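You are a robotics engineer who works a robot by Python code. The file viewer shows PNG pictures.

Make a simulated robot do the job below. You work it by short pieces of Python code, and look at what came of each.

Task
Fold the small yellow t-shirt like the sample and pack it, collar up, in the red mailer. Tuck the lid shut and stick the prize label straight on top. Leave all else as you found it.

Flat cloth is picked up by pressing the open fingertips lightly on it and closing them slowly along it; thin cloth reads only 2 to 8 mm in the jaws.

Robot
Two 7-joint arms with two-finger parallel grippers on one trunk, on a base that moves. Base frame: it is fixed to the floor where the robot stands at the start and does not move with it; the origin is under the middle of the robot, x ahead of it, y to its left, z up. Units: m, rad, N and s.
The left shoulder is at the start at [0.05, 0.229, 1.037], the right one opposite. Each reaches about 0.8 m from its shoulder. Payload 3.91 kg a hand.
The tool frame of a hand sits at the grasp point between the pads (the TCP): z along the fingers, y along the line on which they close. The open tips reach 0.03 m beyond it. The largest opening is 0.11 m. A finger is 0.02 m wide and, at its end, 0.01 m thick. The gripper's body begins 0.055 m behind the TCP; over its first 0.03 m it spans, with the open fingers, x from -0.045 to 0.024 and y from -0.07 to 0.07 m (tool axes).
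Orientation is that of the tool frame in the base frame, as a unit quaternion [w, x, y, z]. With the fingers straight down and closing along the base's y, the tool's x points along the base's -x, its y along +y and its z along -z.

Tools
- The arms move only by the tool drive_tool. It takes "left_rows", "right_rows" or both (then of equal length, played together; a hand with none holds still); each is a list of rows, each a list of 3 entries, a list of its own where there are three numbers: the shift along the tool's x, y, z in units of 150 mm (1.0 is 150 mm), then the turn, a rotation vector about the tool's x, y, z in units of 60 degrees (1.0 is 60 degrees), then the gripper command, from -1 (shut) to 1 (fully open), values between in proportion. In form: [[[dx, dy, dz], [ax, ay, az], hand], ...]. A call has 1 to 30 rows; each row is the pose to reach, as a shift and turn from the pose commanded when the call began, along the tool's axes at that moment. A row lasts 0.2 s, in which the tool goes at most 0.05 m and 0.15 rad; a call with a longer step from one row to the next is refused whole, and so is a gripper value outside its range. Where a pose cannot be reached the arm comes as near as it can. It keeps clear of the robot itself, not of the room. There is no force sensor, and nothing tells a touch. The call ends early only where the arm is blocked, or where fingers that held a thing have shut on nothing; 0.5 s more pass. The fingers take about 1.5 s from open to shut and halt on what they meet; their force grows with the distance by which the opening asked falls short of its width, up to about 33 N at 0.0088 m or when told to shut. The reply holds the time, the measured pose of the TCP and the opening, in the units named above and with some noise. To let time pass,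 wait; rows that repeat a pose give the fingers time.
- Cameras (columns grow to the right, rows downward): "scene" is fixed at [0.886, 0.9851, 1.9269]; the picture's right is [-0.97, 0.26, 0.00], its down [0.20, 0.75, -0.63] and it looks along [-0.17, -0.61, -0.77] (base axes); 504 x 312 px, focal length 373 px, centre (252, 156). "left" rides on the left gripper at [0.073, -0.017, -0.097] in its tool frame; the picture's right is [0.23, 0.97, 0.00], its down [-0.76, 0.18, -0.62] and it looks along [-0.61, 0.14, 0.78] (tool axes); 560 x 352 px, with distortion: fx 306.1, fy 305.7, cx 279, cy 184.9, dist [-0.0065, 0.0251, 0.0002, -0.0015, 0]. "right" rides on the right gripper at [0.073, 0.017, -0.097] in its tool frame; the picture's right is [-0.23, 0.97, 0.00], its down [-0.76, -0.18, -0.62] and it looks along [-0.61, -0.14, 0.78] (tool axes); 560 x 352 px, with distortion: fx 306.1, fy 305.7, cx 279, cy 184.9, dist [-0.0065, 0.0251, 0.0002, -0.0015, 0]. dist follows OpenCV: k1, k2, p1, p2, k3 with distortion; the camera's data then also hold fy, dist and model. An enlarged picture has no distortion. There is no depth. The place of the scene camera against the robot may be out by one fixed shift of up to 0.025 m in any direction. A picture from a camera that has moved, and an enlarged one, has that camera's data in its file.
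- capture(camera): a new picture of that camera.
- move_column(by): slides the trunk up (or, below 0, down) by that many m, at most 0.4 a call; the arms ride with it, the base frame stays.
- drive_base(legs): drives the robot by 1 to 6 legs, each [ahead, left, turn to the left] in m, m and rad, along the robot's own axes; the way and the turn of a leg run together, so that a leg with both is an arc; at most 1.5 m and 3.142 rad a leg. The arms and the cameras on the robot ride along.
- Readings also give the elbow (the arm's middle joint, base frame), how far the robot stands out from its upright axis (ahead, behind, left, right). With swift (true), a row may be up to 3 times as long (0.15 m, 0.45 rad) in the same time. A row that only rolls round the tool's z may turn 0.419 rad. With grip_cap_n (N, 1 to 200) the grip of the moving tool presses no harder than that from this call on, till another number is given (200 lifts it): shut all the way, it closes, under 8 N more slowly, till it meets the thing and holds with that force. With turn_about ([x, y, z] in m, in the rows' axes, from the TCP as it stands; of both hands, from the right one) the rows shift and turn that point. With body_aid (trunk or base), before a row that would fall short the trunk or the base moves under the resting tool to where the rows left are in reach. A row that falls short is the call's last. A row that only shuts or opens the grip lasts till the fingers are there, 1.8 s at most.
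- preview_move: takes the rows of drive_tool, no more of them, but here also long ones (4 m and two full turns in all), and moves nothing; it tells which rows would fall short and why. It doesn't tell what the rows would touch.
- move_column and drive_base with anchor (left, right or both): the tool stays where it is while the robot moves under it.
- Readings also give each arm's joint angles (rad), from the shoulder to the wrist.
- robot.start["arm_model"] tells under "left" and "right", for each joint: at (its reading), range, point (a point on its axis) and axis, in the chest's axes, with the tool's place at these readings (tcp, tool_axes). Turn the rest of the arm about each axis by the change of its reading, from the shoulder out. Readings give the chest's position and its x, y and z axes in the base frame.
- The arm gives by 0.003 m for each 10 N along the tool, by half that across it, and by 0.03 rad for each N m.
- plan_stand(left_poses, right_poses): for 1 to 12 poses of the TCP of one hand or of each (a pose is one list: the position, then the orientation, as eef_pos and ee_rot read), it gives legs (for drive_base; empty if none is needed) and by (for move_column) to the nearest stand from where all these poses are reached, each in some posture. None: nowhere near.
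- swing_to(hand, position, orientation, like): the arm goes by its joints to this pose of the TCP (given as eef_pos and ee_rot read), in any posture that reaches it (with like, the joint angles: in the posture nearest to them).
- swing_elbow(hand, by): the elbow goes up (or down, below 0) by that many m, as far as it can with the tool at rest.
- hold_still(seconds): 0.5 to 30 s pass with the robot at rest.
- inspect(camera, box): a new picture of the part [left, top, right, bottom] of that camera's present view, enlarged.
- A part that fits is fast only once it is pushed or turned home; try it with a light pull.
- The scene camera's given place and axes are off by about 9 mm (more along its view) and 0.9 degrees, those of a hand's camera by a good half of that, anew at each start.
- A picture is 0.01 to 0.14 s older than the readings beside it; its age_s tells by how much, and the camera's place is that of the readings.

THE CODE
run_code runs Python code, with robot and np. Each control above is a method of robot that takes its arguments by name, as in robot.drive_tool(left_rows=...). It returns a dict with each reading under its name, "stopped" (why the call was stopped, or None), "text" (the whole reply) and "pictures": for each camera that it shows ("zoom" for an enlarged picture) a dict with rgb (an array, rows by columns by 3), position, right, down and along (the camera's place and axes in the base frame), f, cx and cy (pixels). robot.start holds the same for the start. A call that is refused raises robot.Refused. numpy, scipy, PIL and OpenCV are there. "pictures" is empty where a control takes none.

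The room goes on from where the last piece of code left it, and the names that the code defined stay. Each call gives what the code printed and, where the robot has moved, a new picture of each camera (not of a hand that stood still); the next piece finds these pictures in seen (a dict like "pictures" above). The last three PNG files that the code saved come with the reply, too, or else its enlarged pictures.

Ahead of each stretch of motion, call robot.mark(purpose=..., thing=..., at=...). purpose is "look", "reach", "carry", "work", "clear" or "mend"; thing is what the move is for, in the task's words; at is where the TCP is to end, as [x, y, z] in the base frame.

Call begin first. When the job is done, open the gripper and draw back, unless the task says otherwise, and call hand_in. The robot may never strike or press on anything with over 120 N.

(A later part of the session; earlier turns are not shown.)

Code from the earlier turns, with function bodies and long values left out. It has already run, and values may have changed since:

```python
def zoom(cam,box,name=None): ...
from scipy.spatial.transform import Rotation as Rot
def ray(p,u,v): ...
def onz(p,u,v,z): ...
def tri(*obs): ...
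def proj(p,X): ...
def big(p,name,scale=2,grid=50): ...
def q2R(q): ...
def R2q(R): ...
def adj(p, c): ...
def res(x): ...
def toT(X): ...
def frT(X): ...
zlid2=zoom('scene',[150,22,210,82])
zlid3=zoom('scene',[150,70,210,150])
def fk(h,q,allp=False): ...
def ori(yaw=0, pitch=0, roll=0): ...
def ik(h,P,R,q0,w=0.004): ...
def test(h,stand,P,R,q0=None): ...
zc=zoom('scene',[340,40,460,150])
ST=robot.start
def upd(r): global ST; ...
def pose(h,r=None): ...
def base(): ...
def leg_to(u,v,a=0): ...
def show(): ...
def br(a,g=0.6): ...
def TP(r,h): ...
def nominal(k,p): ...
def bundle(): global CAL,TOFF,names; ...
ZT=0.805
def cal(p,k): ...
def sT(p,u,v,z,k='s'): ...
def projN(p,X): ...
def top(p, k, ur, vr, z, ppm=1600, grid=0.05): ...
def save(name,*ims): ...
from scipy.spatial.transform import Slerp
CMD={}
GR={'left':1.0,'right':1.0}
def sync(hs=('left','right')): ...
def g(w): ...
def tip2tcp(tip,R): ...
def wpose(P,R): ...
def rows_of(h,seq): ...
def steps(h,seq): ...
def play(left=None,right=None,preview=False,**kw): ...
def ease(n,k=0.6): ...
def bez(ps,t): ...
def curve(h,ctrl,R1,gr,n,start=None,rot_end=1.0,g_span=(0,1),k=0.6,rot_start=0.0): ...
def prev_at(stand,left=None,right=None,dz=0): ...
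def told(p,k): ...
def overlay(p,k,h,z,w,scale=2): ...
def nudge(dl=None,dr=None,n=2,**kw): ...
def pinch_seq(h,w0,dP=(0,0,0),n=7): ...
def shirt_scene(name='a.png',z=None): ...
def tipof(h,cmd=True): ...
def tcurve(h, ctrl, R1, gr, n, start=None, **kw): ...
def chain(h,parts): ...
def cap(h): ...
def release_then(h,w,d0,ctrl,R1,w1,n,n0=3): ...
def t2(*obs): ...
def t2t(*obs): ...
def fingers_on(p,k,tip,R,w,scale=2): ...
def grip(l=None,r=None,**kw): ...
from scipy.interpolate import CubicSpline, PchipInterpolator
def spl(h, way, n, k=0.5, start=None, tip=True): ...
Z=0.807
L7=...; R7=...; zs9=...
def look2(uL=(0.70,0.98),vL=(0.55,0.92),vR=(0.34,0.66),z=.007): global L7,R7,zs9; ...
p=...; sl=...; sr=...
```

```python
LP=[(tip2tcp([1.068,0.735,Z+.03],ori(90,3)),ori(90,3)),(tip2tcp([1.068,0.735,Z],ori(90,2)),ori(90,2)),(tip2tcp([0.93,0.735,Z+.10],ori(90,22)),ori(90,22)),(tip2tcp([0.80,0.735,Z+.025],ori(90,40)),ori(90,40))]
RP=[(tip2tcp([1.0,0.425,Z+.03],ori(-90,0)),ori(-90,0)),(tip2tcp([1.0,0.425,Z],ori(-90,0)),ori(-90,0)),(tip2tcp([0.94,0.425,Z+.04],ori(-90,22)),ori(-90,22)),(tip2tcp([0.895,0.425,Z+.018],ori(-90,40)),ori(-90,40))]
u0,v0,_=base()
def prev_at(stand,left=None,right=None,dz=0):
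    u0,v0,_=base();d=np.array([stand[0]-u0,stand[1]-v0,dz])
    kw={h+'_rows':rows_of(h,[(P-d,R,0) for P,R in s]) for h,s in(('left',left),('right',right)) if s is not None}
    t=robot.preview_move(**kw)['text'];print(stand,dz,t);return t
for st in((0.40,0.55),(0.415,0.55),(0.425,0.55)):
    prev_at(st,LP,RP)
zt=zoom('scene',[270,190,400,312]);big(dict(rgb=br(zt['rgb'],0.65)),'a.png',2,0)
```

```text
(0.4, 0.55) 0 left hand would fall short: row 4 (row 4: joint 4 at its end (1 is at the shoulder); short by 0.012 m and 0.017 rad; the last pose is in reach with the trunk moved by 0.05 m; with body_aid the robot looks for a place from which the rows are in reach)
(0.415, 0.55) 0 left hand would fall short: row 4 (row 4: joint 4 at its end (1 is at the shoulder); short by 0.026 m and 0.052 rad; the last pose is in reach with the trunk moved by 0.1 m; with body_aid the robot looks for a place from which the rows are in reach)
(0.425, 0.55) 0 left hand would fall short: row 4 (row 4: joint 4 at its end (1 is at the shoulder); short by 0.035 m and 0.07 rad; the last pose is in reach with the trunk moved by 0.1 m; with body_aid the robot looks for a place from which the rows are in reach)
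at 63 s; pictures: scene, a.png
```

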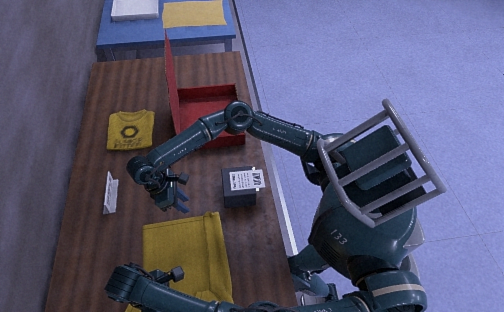

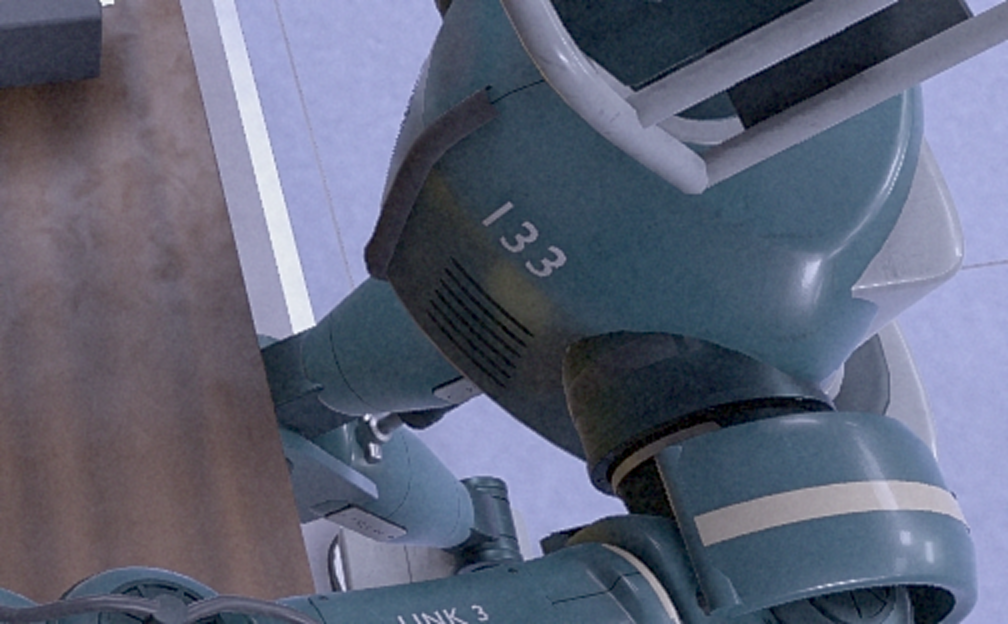

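```python
o1,d1=ray(cal(zc,'s'),345/2.5,368/2.5);o2,d2=ray(cal(zt,'s'),368/2,270/2)
x_,y_,a_=ST['robot x, y, heading'];Rb=Rot.from_euler('z',a_).as_matrix();o2=Rb.T@(o2-[x_,y_,0]);d2=Rb.T@d2
A=np.zeros((3,3));b=np.zeros(3)
for o,d in((o1,d1),(o2,d2)):
    M=np.eye(3)-np.outer(d,d);A+=M;b+=M@o
X=np.linalg.solve(A,b);print('chest corner',X)
if X[0]<0.135:
    robot.mark(purpose='reach',thing='far sleeve and far hem corner of the t-shirt',at=frT([1.068,0.735,0.84]).tolist())
    r=upd(robot.drive_base(legs=[leg_to(0.408,0.555)]));show();sync()
    Rl=ori(90,3);Rr=ori(-90,0)
    sl=tcurve('left',[[1.0,0.71,0.95],[1.062,0.735,0.93],[1.062,0.735,0.865]],Rl,g(0.026),14,k=0.3)
    sr=tcurve('right',[[0.97,0.40,0.94],[1.0,0.425,0.91],[1.0,0.425,0.86]],Rr,g(0.026),14,k=0.3)
    p=play(sl,sr,preview=True)
    if 'every row' in p['text']:
        r=play(sl,sr);look2(uL=(0.85,1.15),vL=(0.6,0.92),vR=(0.3,0.56),z=0.004)
```

```text
chest corner [0.1617 0.0005 0.9492]
at 63 s; pictures: none, as the robot has not moved
```

```python
def rob_ray(p,u,v,st):
    o,d=ray(cal(p,'s'),u,v);x_,y_,a_=st['robot x, y, heading'];Rb=Rot.from_euler('z',a_).as_matrix();return Rb.T@(o-[x_,y_,0]),Rb.T@d
for u,v in((385,285),(420,345),(470,400),(530,438),(582,460),(340,295),(300,335)):
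    o,d=rob_ray(zt,u/2,v/2,ST);print((u,v),[(o+d*(z-o[2])/d[2]).round(3) for z in(0.88,0.81,0.77)])
for u,v in((345,370),(400,395),(440,425),(470,450),(380,490),(330,525)):
    o,d=rob_ray(zc,u/2.5,v/2.5,robot.start);print((u,v),[(o+d*(z-o[2])/d[2]).round(3) for z in(0.88,0.81,0.77)])
```

```text
(385, 285) [array([ 0.137, -0.022,  0.88 ]), array([ 0.119, -0.054,  0.81 ]), array([ 0.109, -0.072,  0.77 ])]
(420, 345) [array([0.127, 0.017, 0.88 ]), array([ 0.108, -0.012,  0.81 ]), array([ 0.097, -0.029,  0.77 ])]
(470, 400) [array([0.107, 0.054, 0.88 ]), array([0.087, 0.026, 0.81 ]), array([0.076, 0.011, 0.77 ])]
(530, 438) [array([0.08, 0.08, 0.88]), array([0.058, 0.054, 0.81 ]), array([0.046, 0.04 , 0.77 ])]
(582, 460) [array([0.055, 0.096, 0.88 ]), array([0.032, 0.072, 0.81 ]), array([0.018, 0.058, 0.77 ])]
(340, 295) [array([ 0.165, -0.019,  0.88 ]), array([ 0.149, -0.052,  0.81 ]), array([ 0.14, -0.07,  0.77])]
(300, 335) [array([0.194, 0.002, 0.88 ]), array([ 0.18 , -0.029,  0.81 ]), array([ 0.172, -0.047,  0.77 ])]
(345, 370) [array([ 0.108, -0.067,  0.88 ]), array([ 0.056, -0.138,  0.81 ]), array([ 0.026, -0.178,  0.77 ])]
(400, 395) [array([ 0.087, -0.038,  0.88 ]), array([ 0.033, -0.107,  0.81 ]), array([ 0.002, -0.147,  0.77 ])]
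(440, 425) [array([ 0.076, -0.008,  0.88 ]), array([ 0.022, -0.075,  0.81 ]), array([-0.01 , -0.113,  0.77 ])]
(470, 450) [array([0.069, 0.016, 0.88 ]), array([ 0.014, -0.05 ,  0.81 ]), array([-0.017, -0.087,  0.77 ])]
(380, 490) [array([0.135, 0.033, 0.88 ]), array([ 0.085, -0.031,  0.81 ]), array([ 0.056, -0.068,  0.77 ])]
(330, 525) [array([0.176, 0.052, 0.88 ]), array([ 0.128, -0.011,  0.81 ]), array([ 0.1  , -0.046,  0.77 ])]
at 63 s; pictures: none, as the robot has not moved
```

```python
robot.mark(purpose='reach',thing='far sleeve and far hem corner of the t-shirt',at=frT([1.068,0.735,0.84]).tolist())
r=upd(robot.drive_base(legs=[leg_to(0.408,0.555)]));show();sync()
Rl=ori(90,3);Rr=ori(-90,0)
sl=tcurve('left',[[1.0,0.71,0.95],[1.062,0.735,0.93],[1.062,0.735,0.865]],Rl,g(0.026),14,k=0.3)
sr=tcurve('right',[[0.97,0.40,0.94],[1.0,0.425,0.91],[1.0,0.425,0.86]],Rr,g(0.026),14,k=0.3)
p=play(sl,sr,preview=True)
if 'every row' in p['text']:
    r=play(sl,sr);look2(uL=(0.85,1.15),vL=(0.6,0.92),vR=(0.3,0.56),z=0.004)
```

```text
left [0.9428 0.6805 0.9779] z-axis [-0.407 -0.004 -0.913] y-axis [-0.002  1.    -0.003] w 0.031 q [ 1.93  0.14 -2.04  0.73 -0.82  1.95 -2.6 ]
right [0.9198 0.3755 0.9565] z-axis [-0.428 -0.003 -0.904] y-axis [-0.002  1.    -0.003] w 0.0304 q [ 2.01  0.32 -2.17  1.   -0.76  1.84 -2.61]
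base [0.4041 0.5506 0.0011] chest z 1.0358 t 64.8
left 14 max step [0.014 0.135]
right 14 max step [0.011 0.135]
left hand would fall short: row 9 (row 9: the arm is stretched; short by 0.009 m and 0.07 rad; another posture of the arm reaches the last pose; with body_aid the robot looks for a place from which the rows are in reach)
at 65 s; pictures: scene, right, left
```

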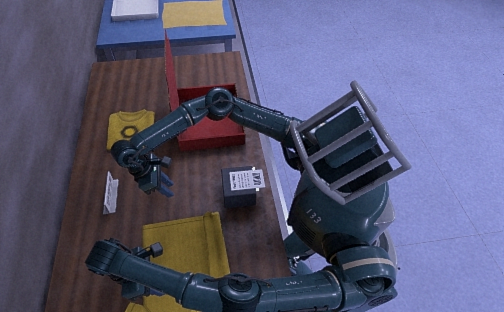

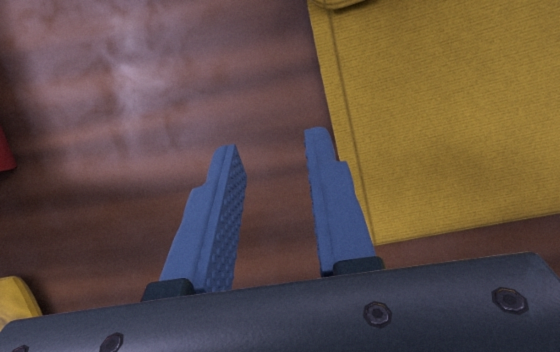

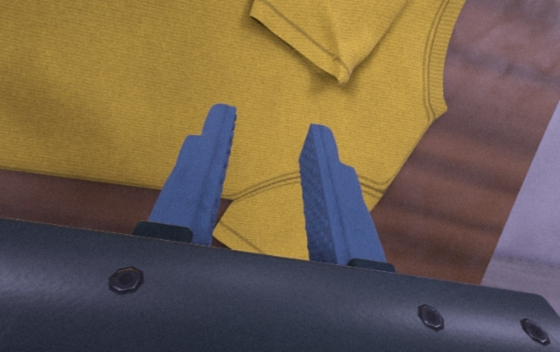

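```python
sl=spl('left',[([0.975,0.70,0.935],ori(28,-6),g(.028)),([1.03,0.725,0.905],ori(60,5),g(.026)),([1.060,0.735,0.86],ori(90,5),g(.026))],14,k=0.3)
sr=spl('right',[([0.95,0.395,0.915],ori(-28,-8),g(.028)),([0.985,0.415,0.89],ori(-60,0),g(.026)),([1.0,0.425,0.855],ori(-90,0),g(.026))],14,k=0.3)
p=play(sl,sr,preview=True)
if 'every row' in p['text']:
    r=play(sl,sr);look2(uL=(0.85,1.15),vL=(0.6,0.92),vR=(0.3,0.56),z=0.004)
```

```text
left 14 max step [0.017 0.148]
right 14 max step [0.012 0.144]
every row is in reach
left at [1.0578 0.7345 0.8892] lag [ 0.4 -0.5 -0.7] rot err [-0.002  0.001 -0.002] w 0.0249
right at [1.001  0.4247 0.8847] lag [ 1.  -0.3 -0.3] rot err [0.001 0.001 0.001] w 0.0273
t 68.0 chest z 1.0349
at 68 s; pictures: scene, right, left, a.png, b.png
```

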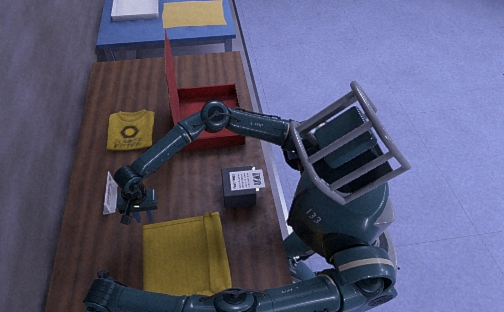

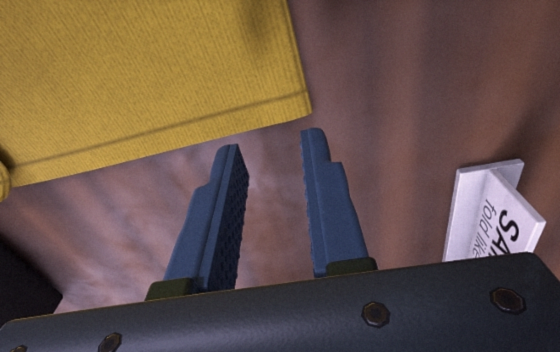

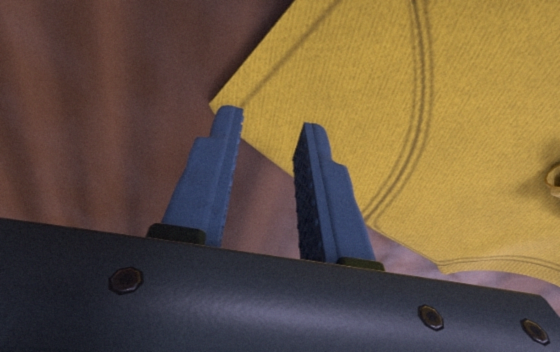

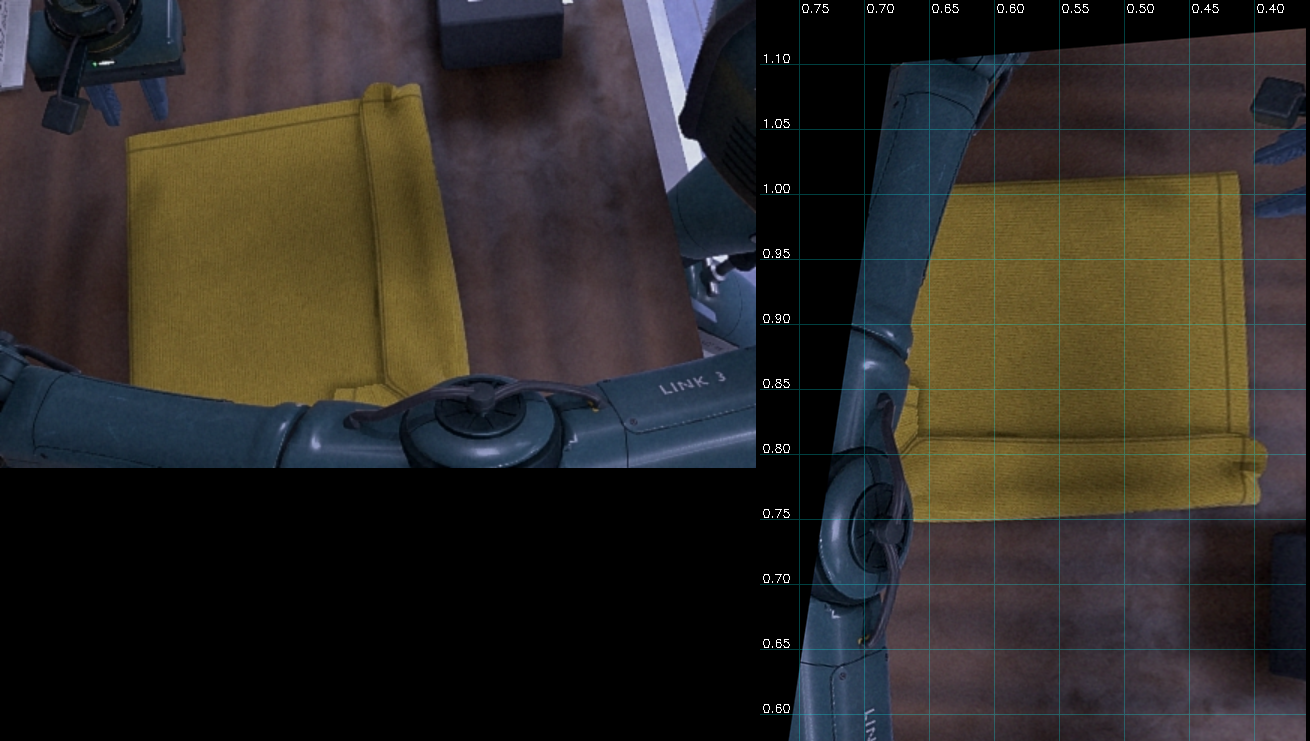

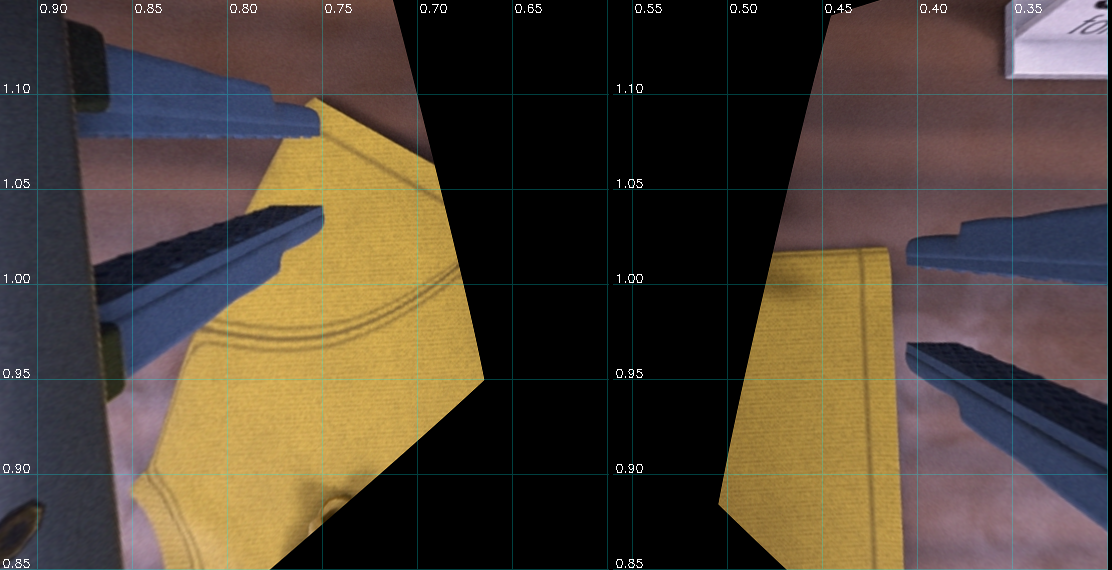

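```python
for uu,pp in((1.068,1.5),(1.065,2),(1.062,2.5)):
    sl=tcurve('left',[[uu,0.748,0.83],[uu,0.748,0.8035]],ori(90,pp),GR['left'],6,k=0.9)
    sr=tcurve('right',[[1.0,0.429,0.83],[1.0,0.429,0.8005]],ori(-90,0),GR['right'],6,k=0.9)
    p=play(sl,sr,preview=True)
    if 'every row' in p['text']:
        print(uu,pp);r=play(sl,sr);break
show()
a=zoom('left',[150,50,390,200]);b=zoom('right',[160,70,400,220])
save('a.png',a['rgb'],b['rgb'])
```

```text
left 6 max step [0.014 0.015]
right 6 max step [0.013 0.   ]
every row is in reach
1.068 1.5
left at [1.0674 0.747  0.8409] lag [ 0.2 -1.   7.4] rot err [ 0.002 -0.008 -0.002] w 0.0246
right at [0.9999 0.4283 0.8334] lag [-0.1 -0.7  2.9] rot err [0.003 0.    0.004] w 0.0244
t 69.7 chest z 1.035
left [1.0674 0.747  0.8409] z-axis [ 0.034  0.002 -0.999] y-axis [-0.999  0.002 -0.034] w 0.0246 q [ 1.66  0.09 -2.16  0.38 -1.    1.43 -1.35]
right [0.9999 0.4283 0.8334] z-axis [-0.     0.003 -1.   ] y-axis [ 1.     0.004 -0.   ] w 0.0244 q [ 1.83  0.22 -2.19  1.01 -1.03  1.26 -0.95]
base [0.4044 0.5503 0.0011] chest z 1.035 t 69.7
at 70 s; pictures: scene, right, left, a.png
```

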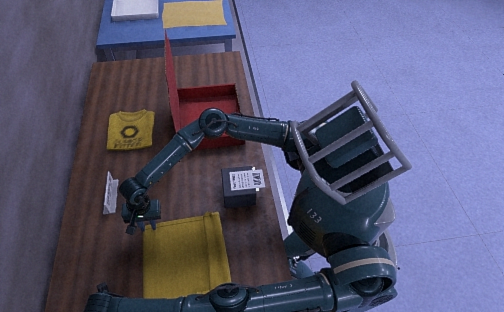

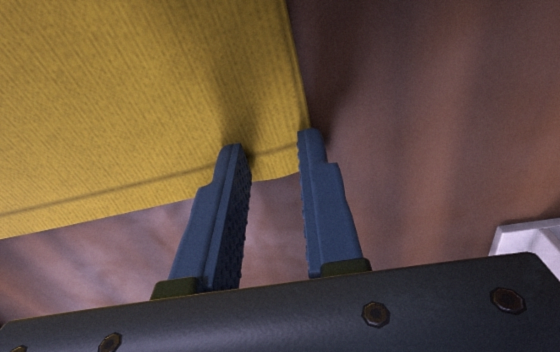

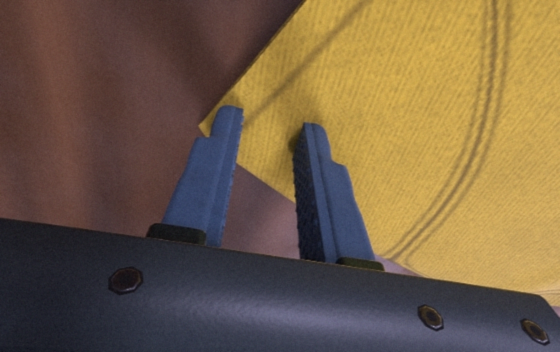

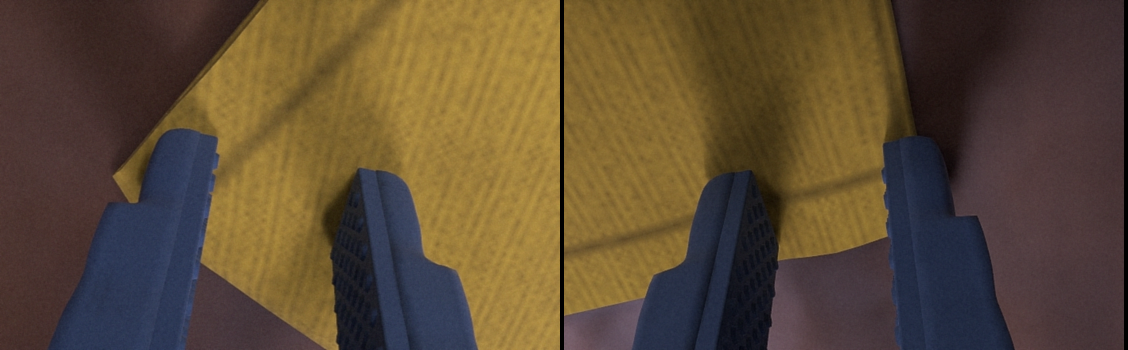

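```python
def pinchA(h,w0,d,n=4,dz=0.0,R=None):
    # close while the TCP shifts along d by half the closing way
    P,R0=CMD[h];R=R0 if R is None else R;d=np.array(d,float);ws=list(np.linspace(w0,0.013,n+1)[1:]);s=[]
    for w in ws: s.append((P+d*(w0-w)/2+[0,0,dz],R,g(w)))
    s.append((P+d*(w0-0.004)/2+[0,0,dz],R,-1.0));s.append(s[-1])
    return s
Rl=ori(90,0.2)
sl=[(tip2tcp([1.068,0.748,0.8085],Rl),Rl,GR['left'])]
r=play(sl,[(CMD['right'][0]+[0,0,0.0005],CMD['right'][1],GR['right'])])
r=play(pinchA('left',0.0246,[-1,0,0],3),pinchA('right',0.0244,[-1,0,0],3))
a=zoom('left',[150,50,390,200]);b=zoom('right',[160,70,400,220])
save('a.png',a['rgb'],b['rgb'])
```

```text
left at [1.0674 0.7475 0.8411] lag [-0.5 -0.5  2.6] rot err [-0.005 -0.002 -0.002] w 0.0249
right at [1.0001 0.4285 0.8334] lag [ 0.1 -0.5  2.4] rot err [0.001 0.001 0.004] w 0.0244
t 70.3 chest z 1.0347
left at [1.0583 0.7481 0.841 ] lag [0.7 0.1 2.5] rot err [-0.001 -0.001 -0.002] w 0.0
right at [0.9898 0.4293 0.8342] lag [-0.   0.3  3.2] rot err [ 0.    -0.006 -0.002] w 0.0038
t 72.0 chest z 1.0351
at 72 s; pictures: scene, right, left, a.png
```

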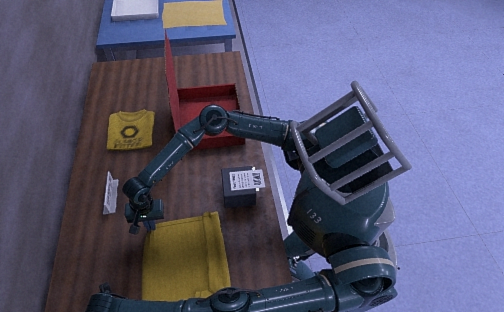

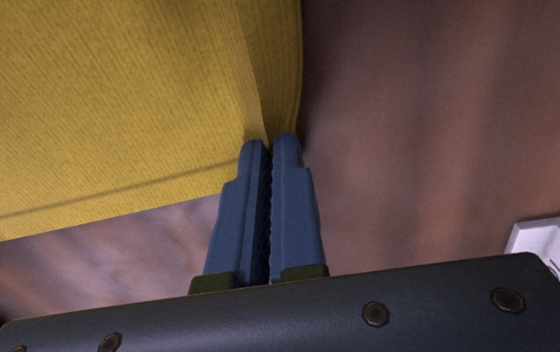

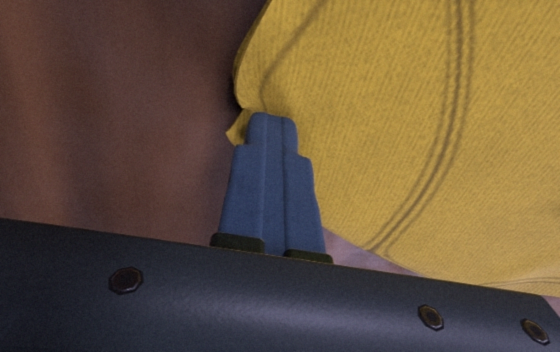

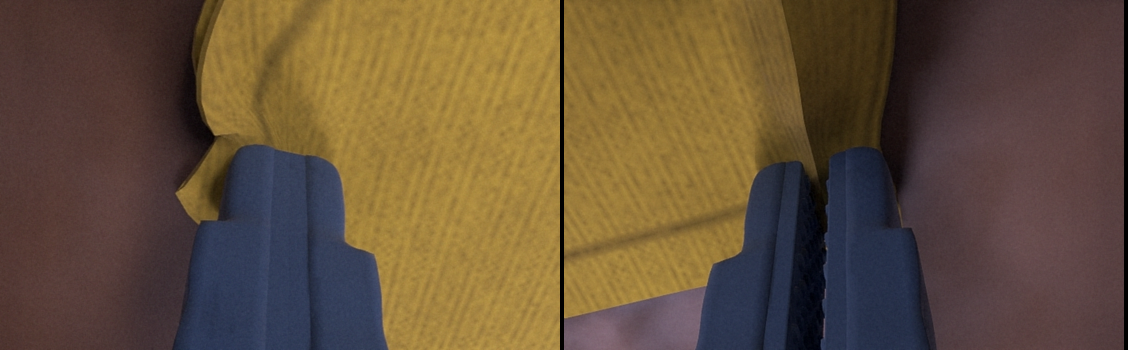

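```python
robot.mark(purpose='mend',thing='pinch the far sleeve tip again',at=frT([1.058,0.742,0.84]).tolist())
P,R=CMD['left']
sl=[(P+[0,0,0.008],R,-1),(P+[0,0,0.016],R,g(0.014)),(P+[0,0,0.02],R,g(0.026)),(P+[0,-0.002,0.021],R,g(0.034))]
r=play(sl)
L8=cap('left');a=zoom('left',[150,20,390,170])
save('a.png',a['rgb'],top(L8,'l',(0.95,1.13),(0.66,0.85),ZT+.009,2400))
```

```text
left at [1.0578 0.746  0.86  ] lag [ 0.3 -0.   0.5] rot err [-0.001 -0.004 -0.002] w 0.0342
t 73.1 chest z 1.035
at 73 s; pictures: scene, left, a.png
```

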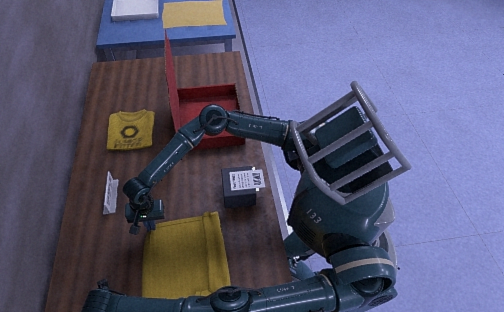

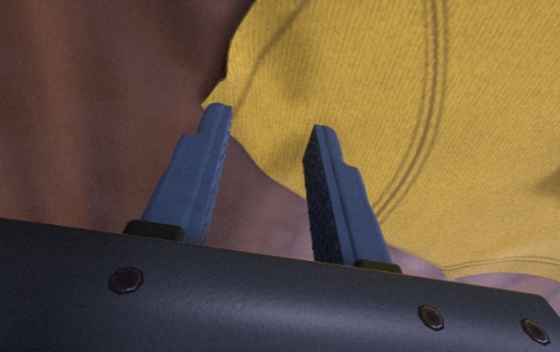

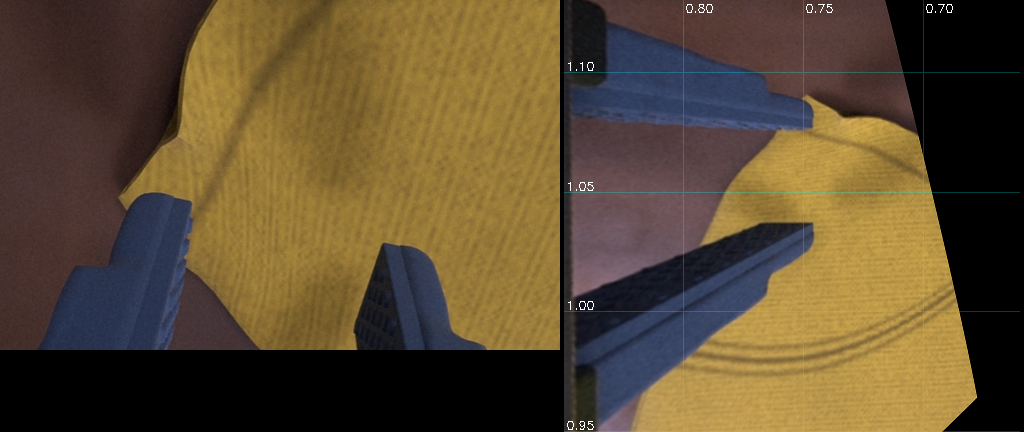

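```python
Rl=ori(90,1.0)
sl=tcurve('left',[[1.055,0.744,0.8075]],Rl,g(0.037),4,k=0.9)
r=play(sl)
a=zoom('left',[150,50,390,200])
r=play(pinchA('left',ST['left_width'],[-0.8,0,0],5))
b=zoom('left',[150,50,390,200])
save('a.png',a['rgb'],b['rgb'])
```

```text
left at [1.0552 0.7442 0.8407] lag [0.8 0.2 3.2] rot err [-0.002 -0.002 -0.002] w 0.0374
t 74.5 chest z 1.0351
left at [1.0422 0.7433 0.8407] lag [ 1.  -0.7  3.2] rot err [-0.    -0.004  0.001] w 0.0032
t 76.1 chest z 1.035
at 76 s; pictures: scene, left, a.png
```

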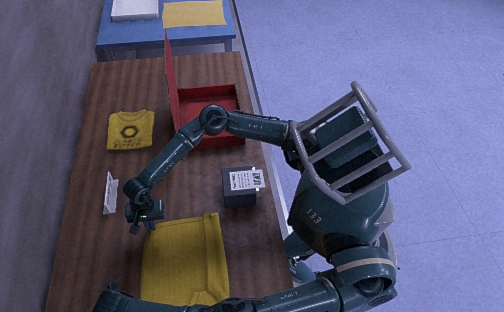

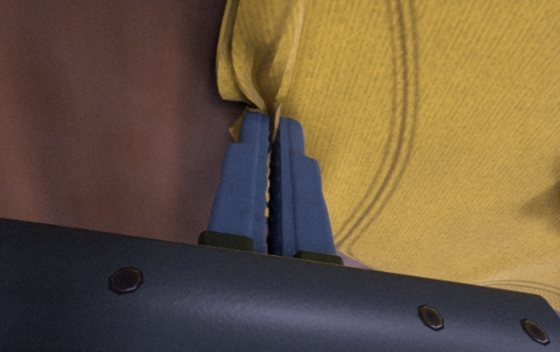

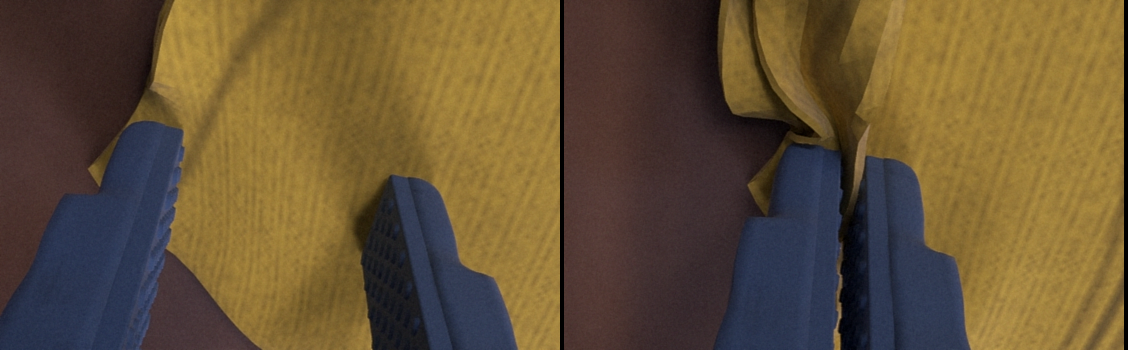

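```python
robot.mark(purpose='work',thing='fold the far side of the t-shirt in',at=frT([0.81,0.74,0.86]).tolist())
sl=spl('left',[([u,v,Z+h],ori(90,p),-1) for u,v,h,p in((1.02,0.743,0.04,5),(0.98,0.742,0.072,11),(0.93,0.741,0.085,18),(0.88,0.740,0.07,26),(0.838,0.739,0.035,33))],14,k=0.5)
sr=spl('right',[([u,v,Z+h],ori(-90,p),-1) for u,v,h,p in((0.981,0.429,0.014,5),(0.965,0.428,0.028,13),(0.945,0.427,0.034,22),(0.925,0.426,0.030,32),(0.907,0.425,0.02,40))],14,k=0.5)
p=play(sl,sr,preview=True)
if 'every row' in p['text']:
    r=play(sl,sr);look2(uL=(0.72,1.02),vL=(0.6,0.92),vR=(0.33,0.6),z=0.008)
```

```text
left 14 max step [0.025 0.061]
right 14 max step [0.012 0.077]
every row is in reach
left at [0.8216 0.7383 0.8671] lag [-0.1 -0.7 -0.1] rot err [ 0.     0.    -0.001] w 0.0029
right at [0.8881 0.4252 0.8502] lag [0.4 0.2 0.2] rot err [ 0.004  0.002 -0.004] w 0.0035
t 79.4 chest z 1.0359
at 80 s; pictures: scene, right, left, a.png, b.png
```

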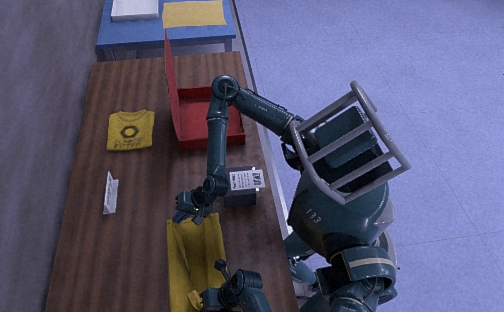

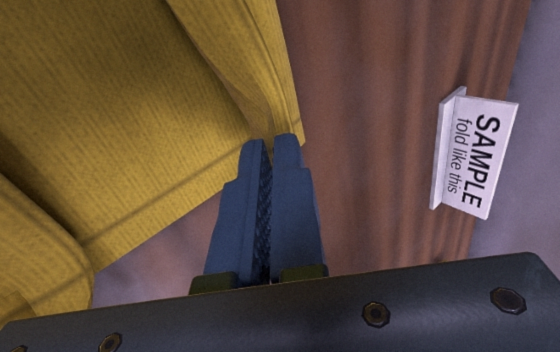

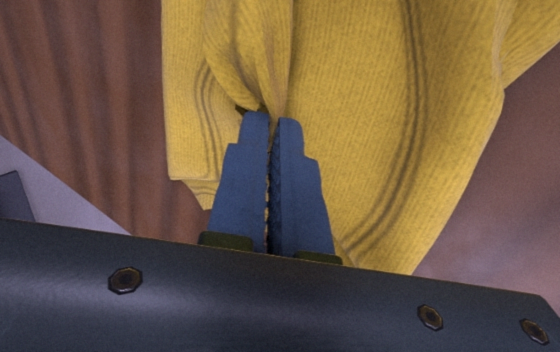

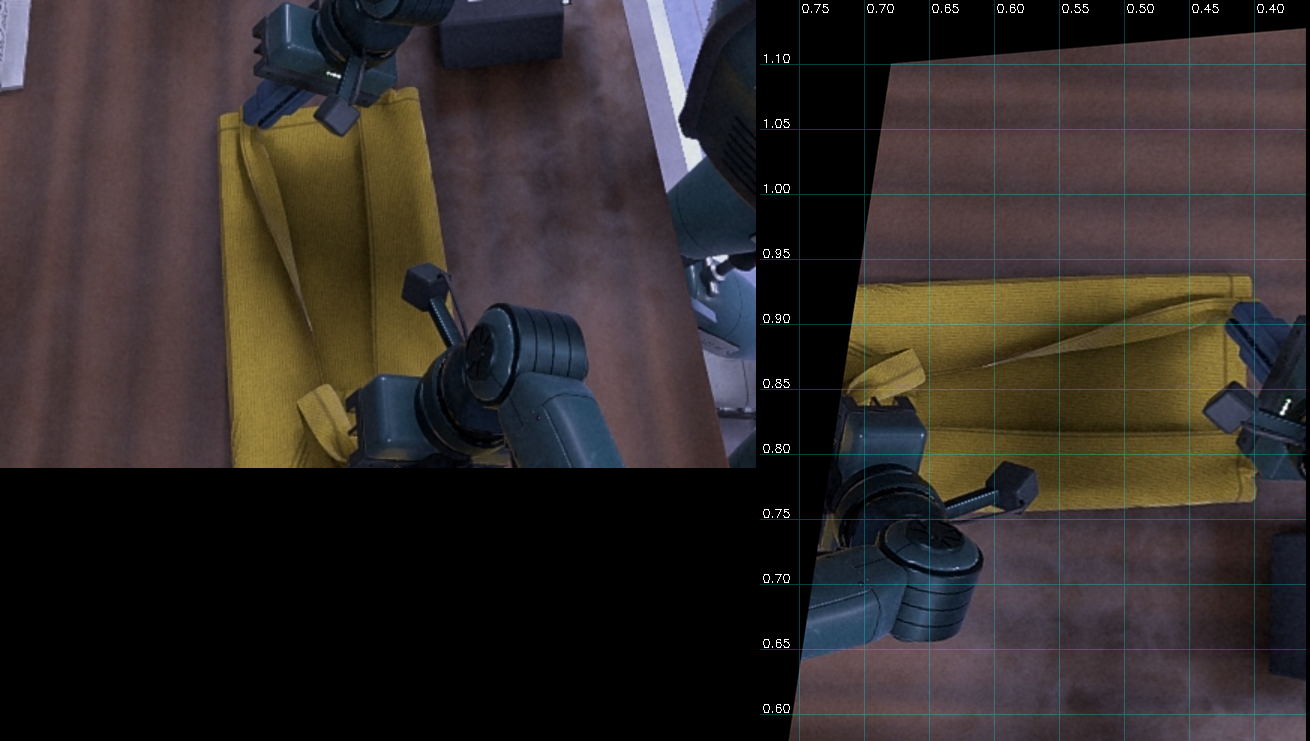

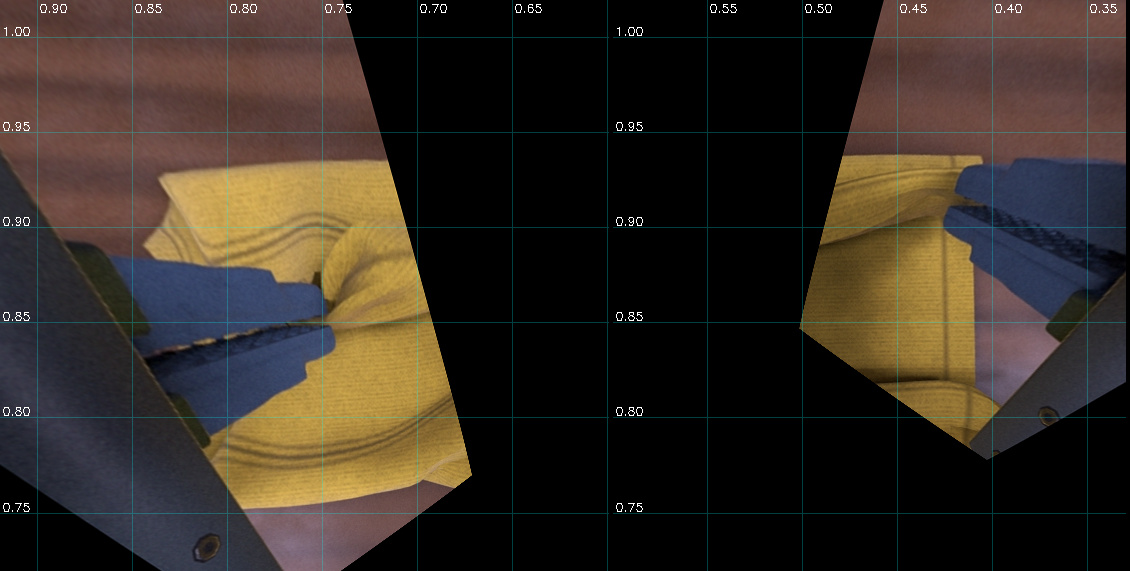

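```python
robot.mark(purpose='clear',thing='far flap of the t-shirt',at=frT([0.80,0.72,0.98]).tolist())
sl=tcurve('left',[[0.832,0.739,Z+0.03]],ori(90,33),-1,1)
sr=tcurve('right',[[0.902,0.425,Z+0.018]],ori(-90,42),-1,1)
sl+=spl('left',[([0.826,0.739,Z+0.032],ori(90,31),g(0.02)),([0.805,0.738,Z+0.045],ori(88,25),g(0.028)),([0.80,0.725,Z+0.09],ori(76,15),g(0.034)),([0.83,0.69,Z+0.15],ori(58,4),g(0.036))],10,start=sl[-1],k=0.3)
sr+=spl('right',[([0.895,0.425,Z+0.02],ori(-90,42),g(0.02)),([0.872,0.425,Z+0.03],ori(-88,38),g(0.028)),([0.845,0.42,Z+0.07],ori(-74,30),g(0.034)),([0.82,0.40,Z+0.125],ori(-54,24),g(0.036))],10,start=sr[-1],k=0.3)
p=play(sl,sr,preview=True)
if 'every row' in p['text']:
    r=play(sl,sr);look2(uL=(0.70,1.0),vL=(0.58,0.92),vR=(0.3,0.6),z=0.01)
def onv(p,k,u,v,vv):
    o,d=ray(cal(p,k),u,v);o=toT(o);d=toT(d);return o+d*(vv-o[1])/d[1]
print(onv(zlid3,'s',248,276,0.098),onv(zlid3,'s',209,100,0.098),onv(zlid2,'s',178,272,0.088),onv(zlid2,'s',175,38,-0.197),onv(zlid2,'s',191,80,-0.207),onv(zlid3,'s',241,74,-0.207))
```

```text
left 11 max step [0.03  0.143]
right 11 max step [0.025 0.142]
every row is in reach
left at [0.8284 0.6896 0.987 ] lag [ 0.5 -0.4  0.1] rot err [-0.001  0.     0.002] w 0.0362
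right at [0.8071 0.3997 0.959 ] lag [-0.7 -0.3 -0.4] rot err [ 0.    -0.004  0.004] w 0.0362
t 82.5 chest z 1.0361
[0.8806 0.098  0.8618] [0.8829 0.098  1.0855] [0.8803 0.088  1.1652] [ 0.8826 -0.197   1.1508] [ 0.8777 -0.207   1.1104] [ 0.8796 -0.207   0.8594]
at 82 s; pictures: scene, right, left, a.png, b.png
```

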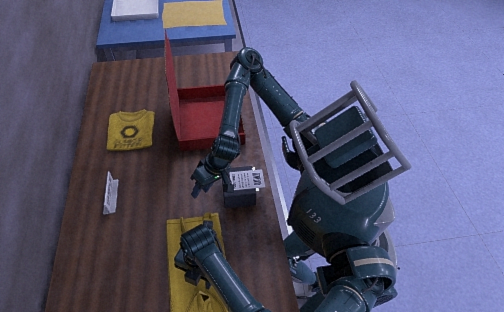

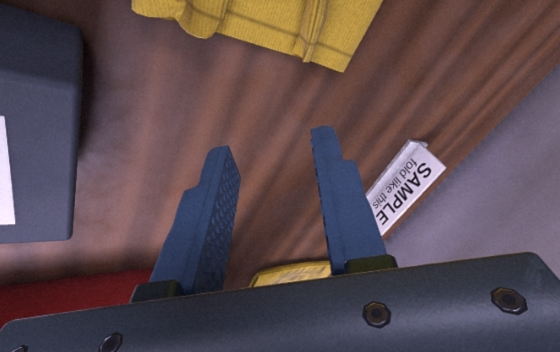

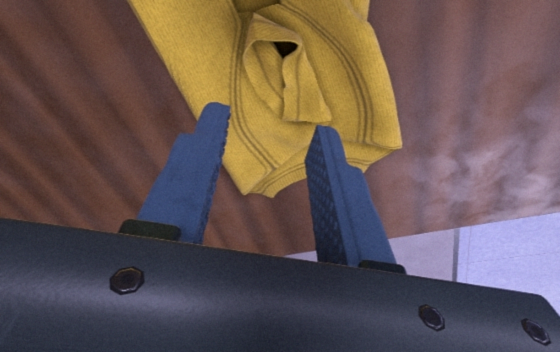

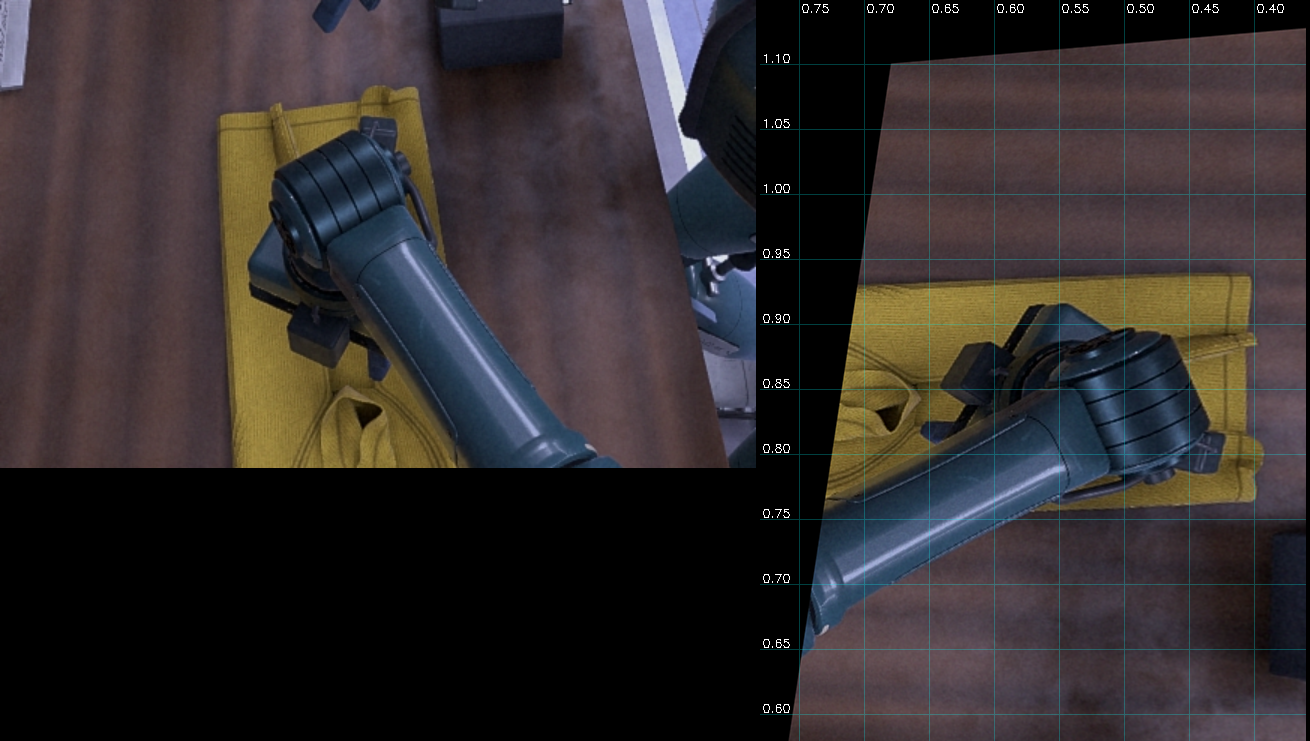

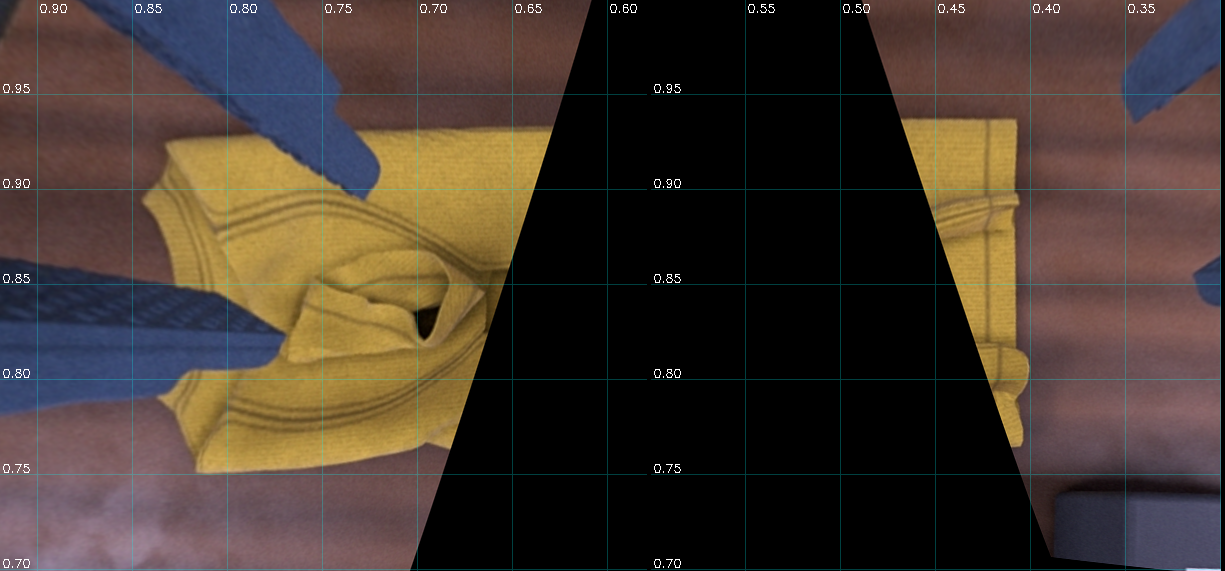

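```python
a=zoom('left',[200,0,400,135]);b=zoom('scene',[170,274,232,312])
big(a,'a.png');big(b,'b.png')
la,sb=a,b
```

```text
at 82 s; pictures: a.png, b.png
```

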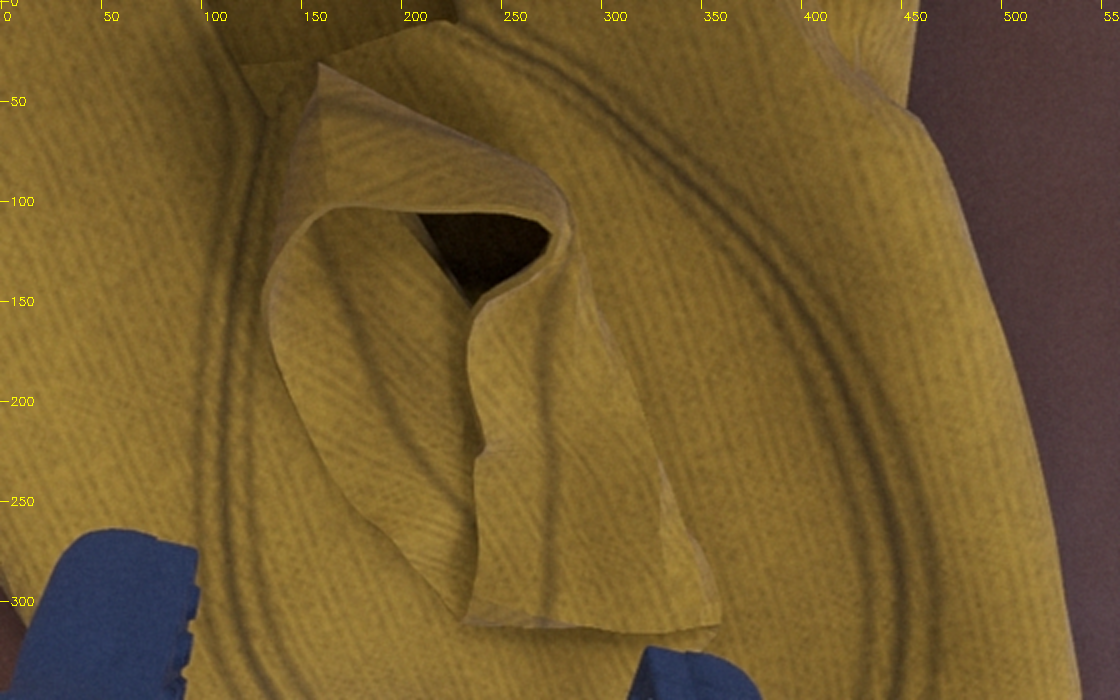

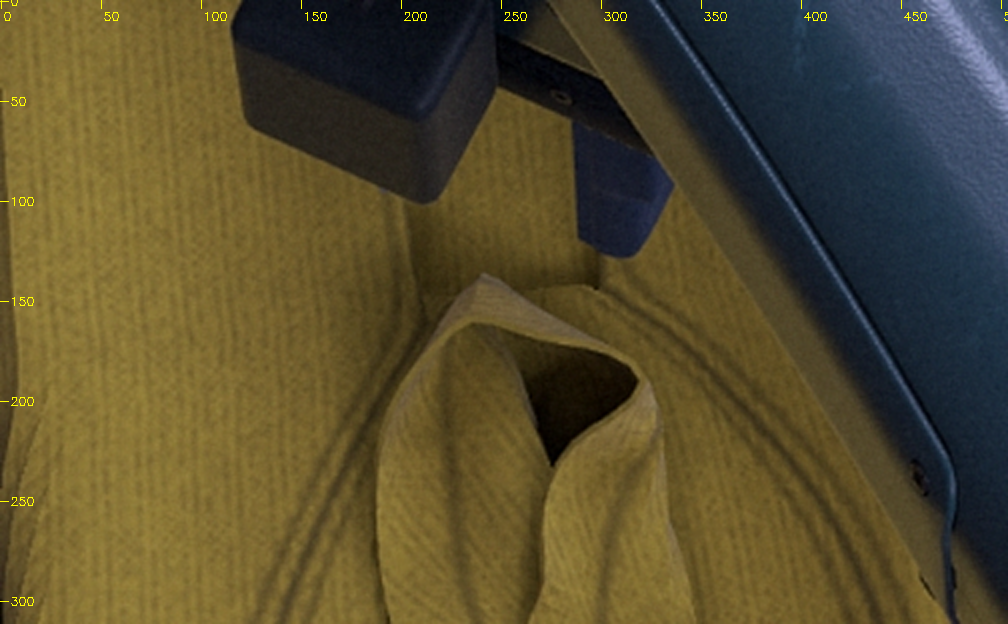

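```python
for n,(u1,v1,u2,v2) in dict(c=(159,32,242,137),r=(277,117,320,187),m=(235,152,275,232),l=(170,102,240,160),pit=(218,11,293,143)).items():
    print(n,*t2((la,'l',u1,v1),(sb,'s',u2,v2)))
for n,(u,v) in dict(tip=(232,311),fold=(358,312),mid=(240,225),rim=(140,180)).items():
    print(n,[sT(la,u,v,z,'l') for z in(0.82,0.835)])
```

```text
c [0.8431 0.6637 0.8272] [0.0009, 0.0009]
r [0.8167 0.6908 0.8415] [0.0013, 0.0013]
m [0.8332 0.6996 0.8292] [0.0004, 0.0004]
l [0.8432 0.6779 0.844 ] [0.001, 0.001]
pit [0.8264 0.6651 0.818 ] [0.0016, 0.0016]
tip [array([0.8527, 0.7534, 0.82  ]), array([0.8495, 0.7461, 0.835 ])]
fold [array([0.8107, 0.7664, 0.82  ]), array([0.8099, 0.7583, 0.835 ])]
mid [array([0.8405, 0.7246, 0.82  ]), array([0.838, 0.719, 0.835])]
rim [array([0.8664, 0.7013, 0.82  ]), array([0.8624, 0.6972, 0.835 ])]
at 82 s; pictures: none, as the robot has not moved
```

```python
robot.mark(purpose='mend',thing='curled far cuff of the t-shirt',at=frT([0.865,0.75,0.85]).tolist())
Rl=ori(0,-35);gl=np.array([0.846,0.750,0.826])
sl=tcurve('left',[[0.87,0.73,0.93],gl-Rl[:,2]*0.04],Rl,g(0.036),10,k=0.3)
sr=tcurve('right',[[0.80,0.41,0.92],[0.785,0.425,0.885]],ori(0,22),g(0.04),10,k=0.3)
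p=play(sl,sr,preview=True)
if 'every row' in p['text']:
    r=play(sl,sr)
    la2=zoom('left',[140,10,400,172]);big(la2,'a.png')
```

```text
left 10 max step [0.016 0.14 ]
right 10 max step [0.007 0.11 ]
every row is in reach
left at [0.8869 0.7497 0.8825] lag [ 0.8 -0.3 -0.8] rot err [0.002 0.004 0.002] w 0.0362
right at [0.7748 0.4247 0.9126] lag [ 1.  -0.3 -0.2] rot err [-0.001  0.001  0.004] w 0.0394
t 84.8 chest z 1.0357
at 85 s; pictures: scene, right, left, a.png
```

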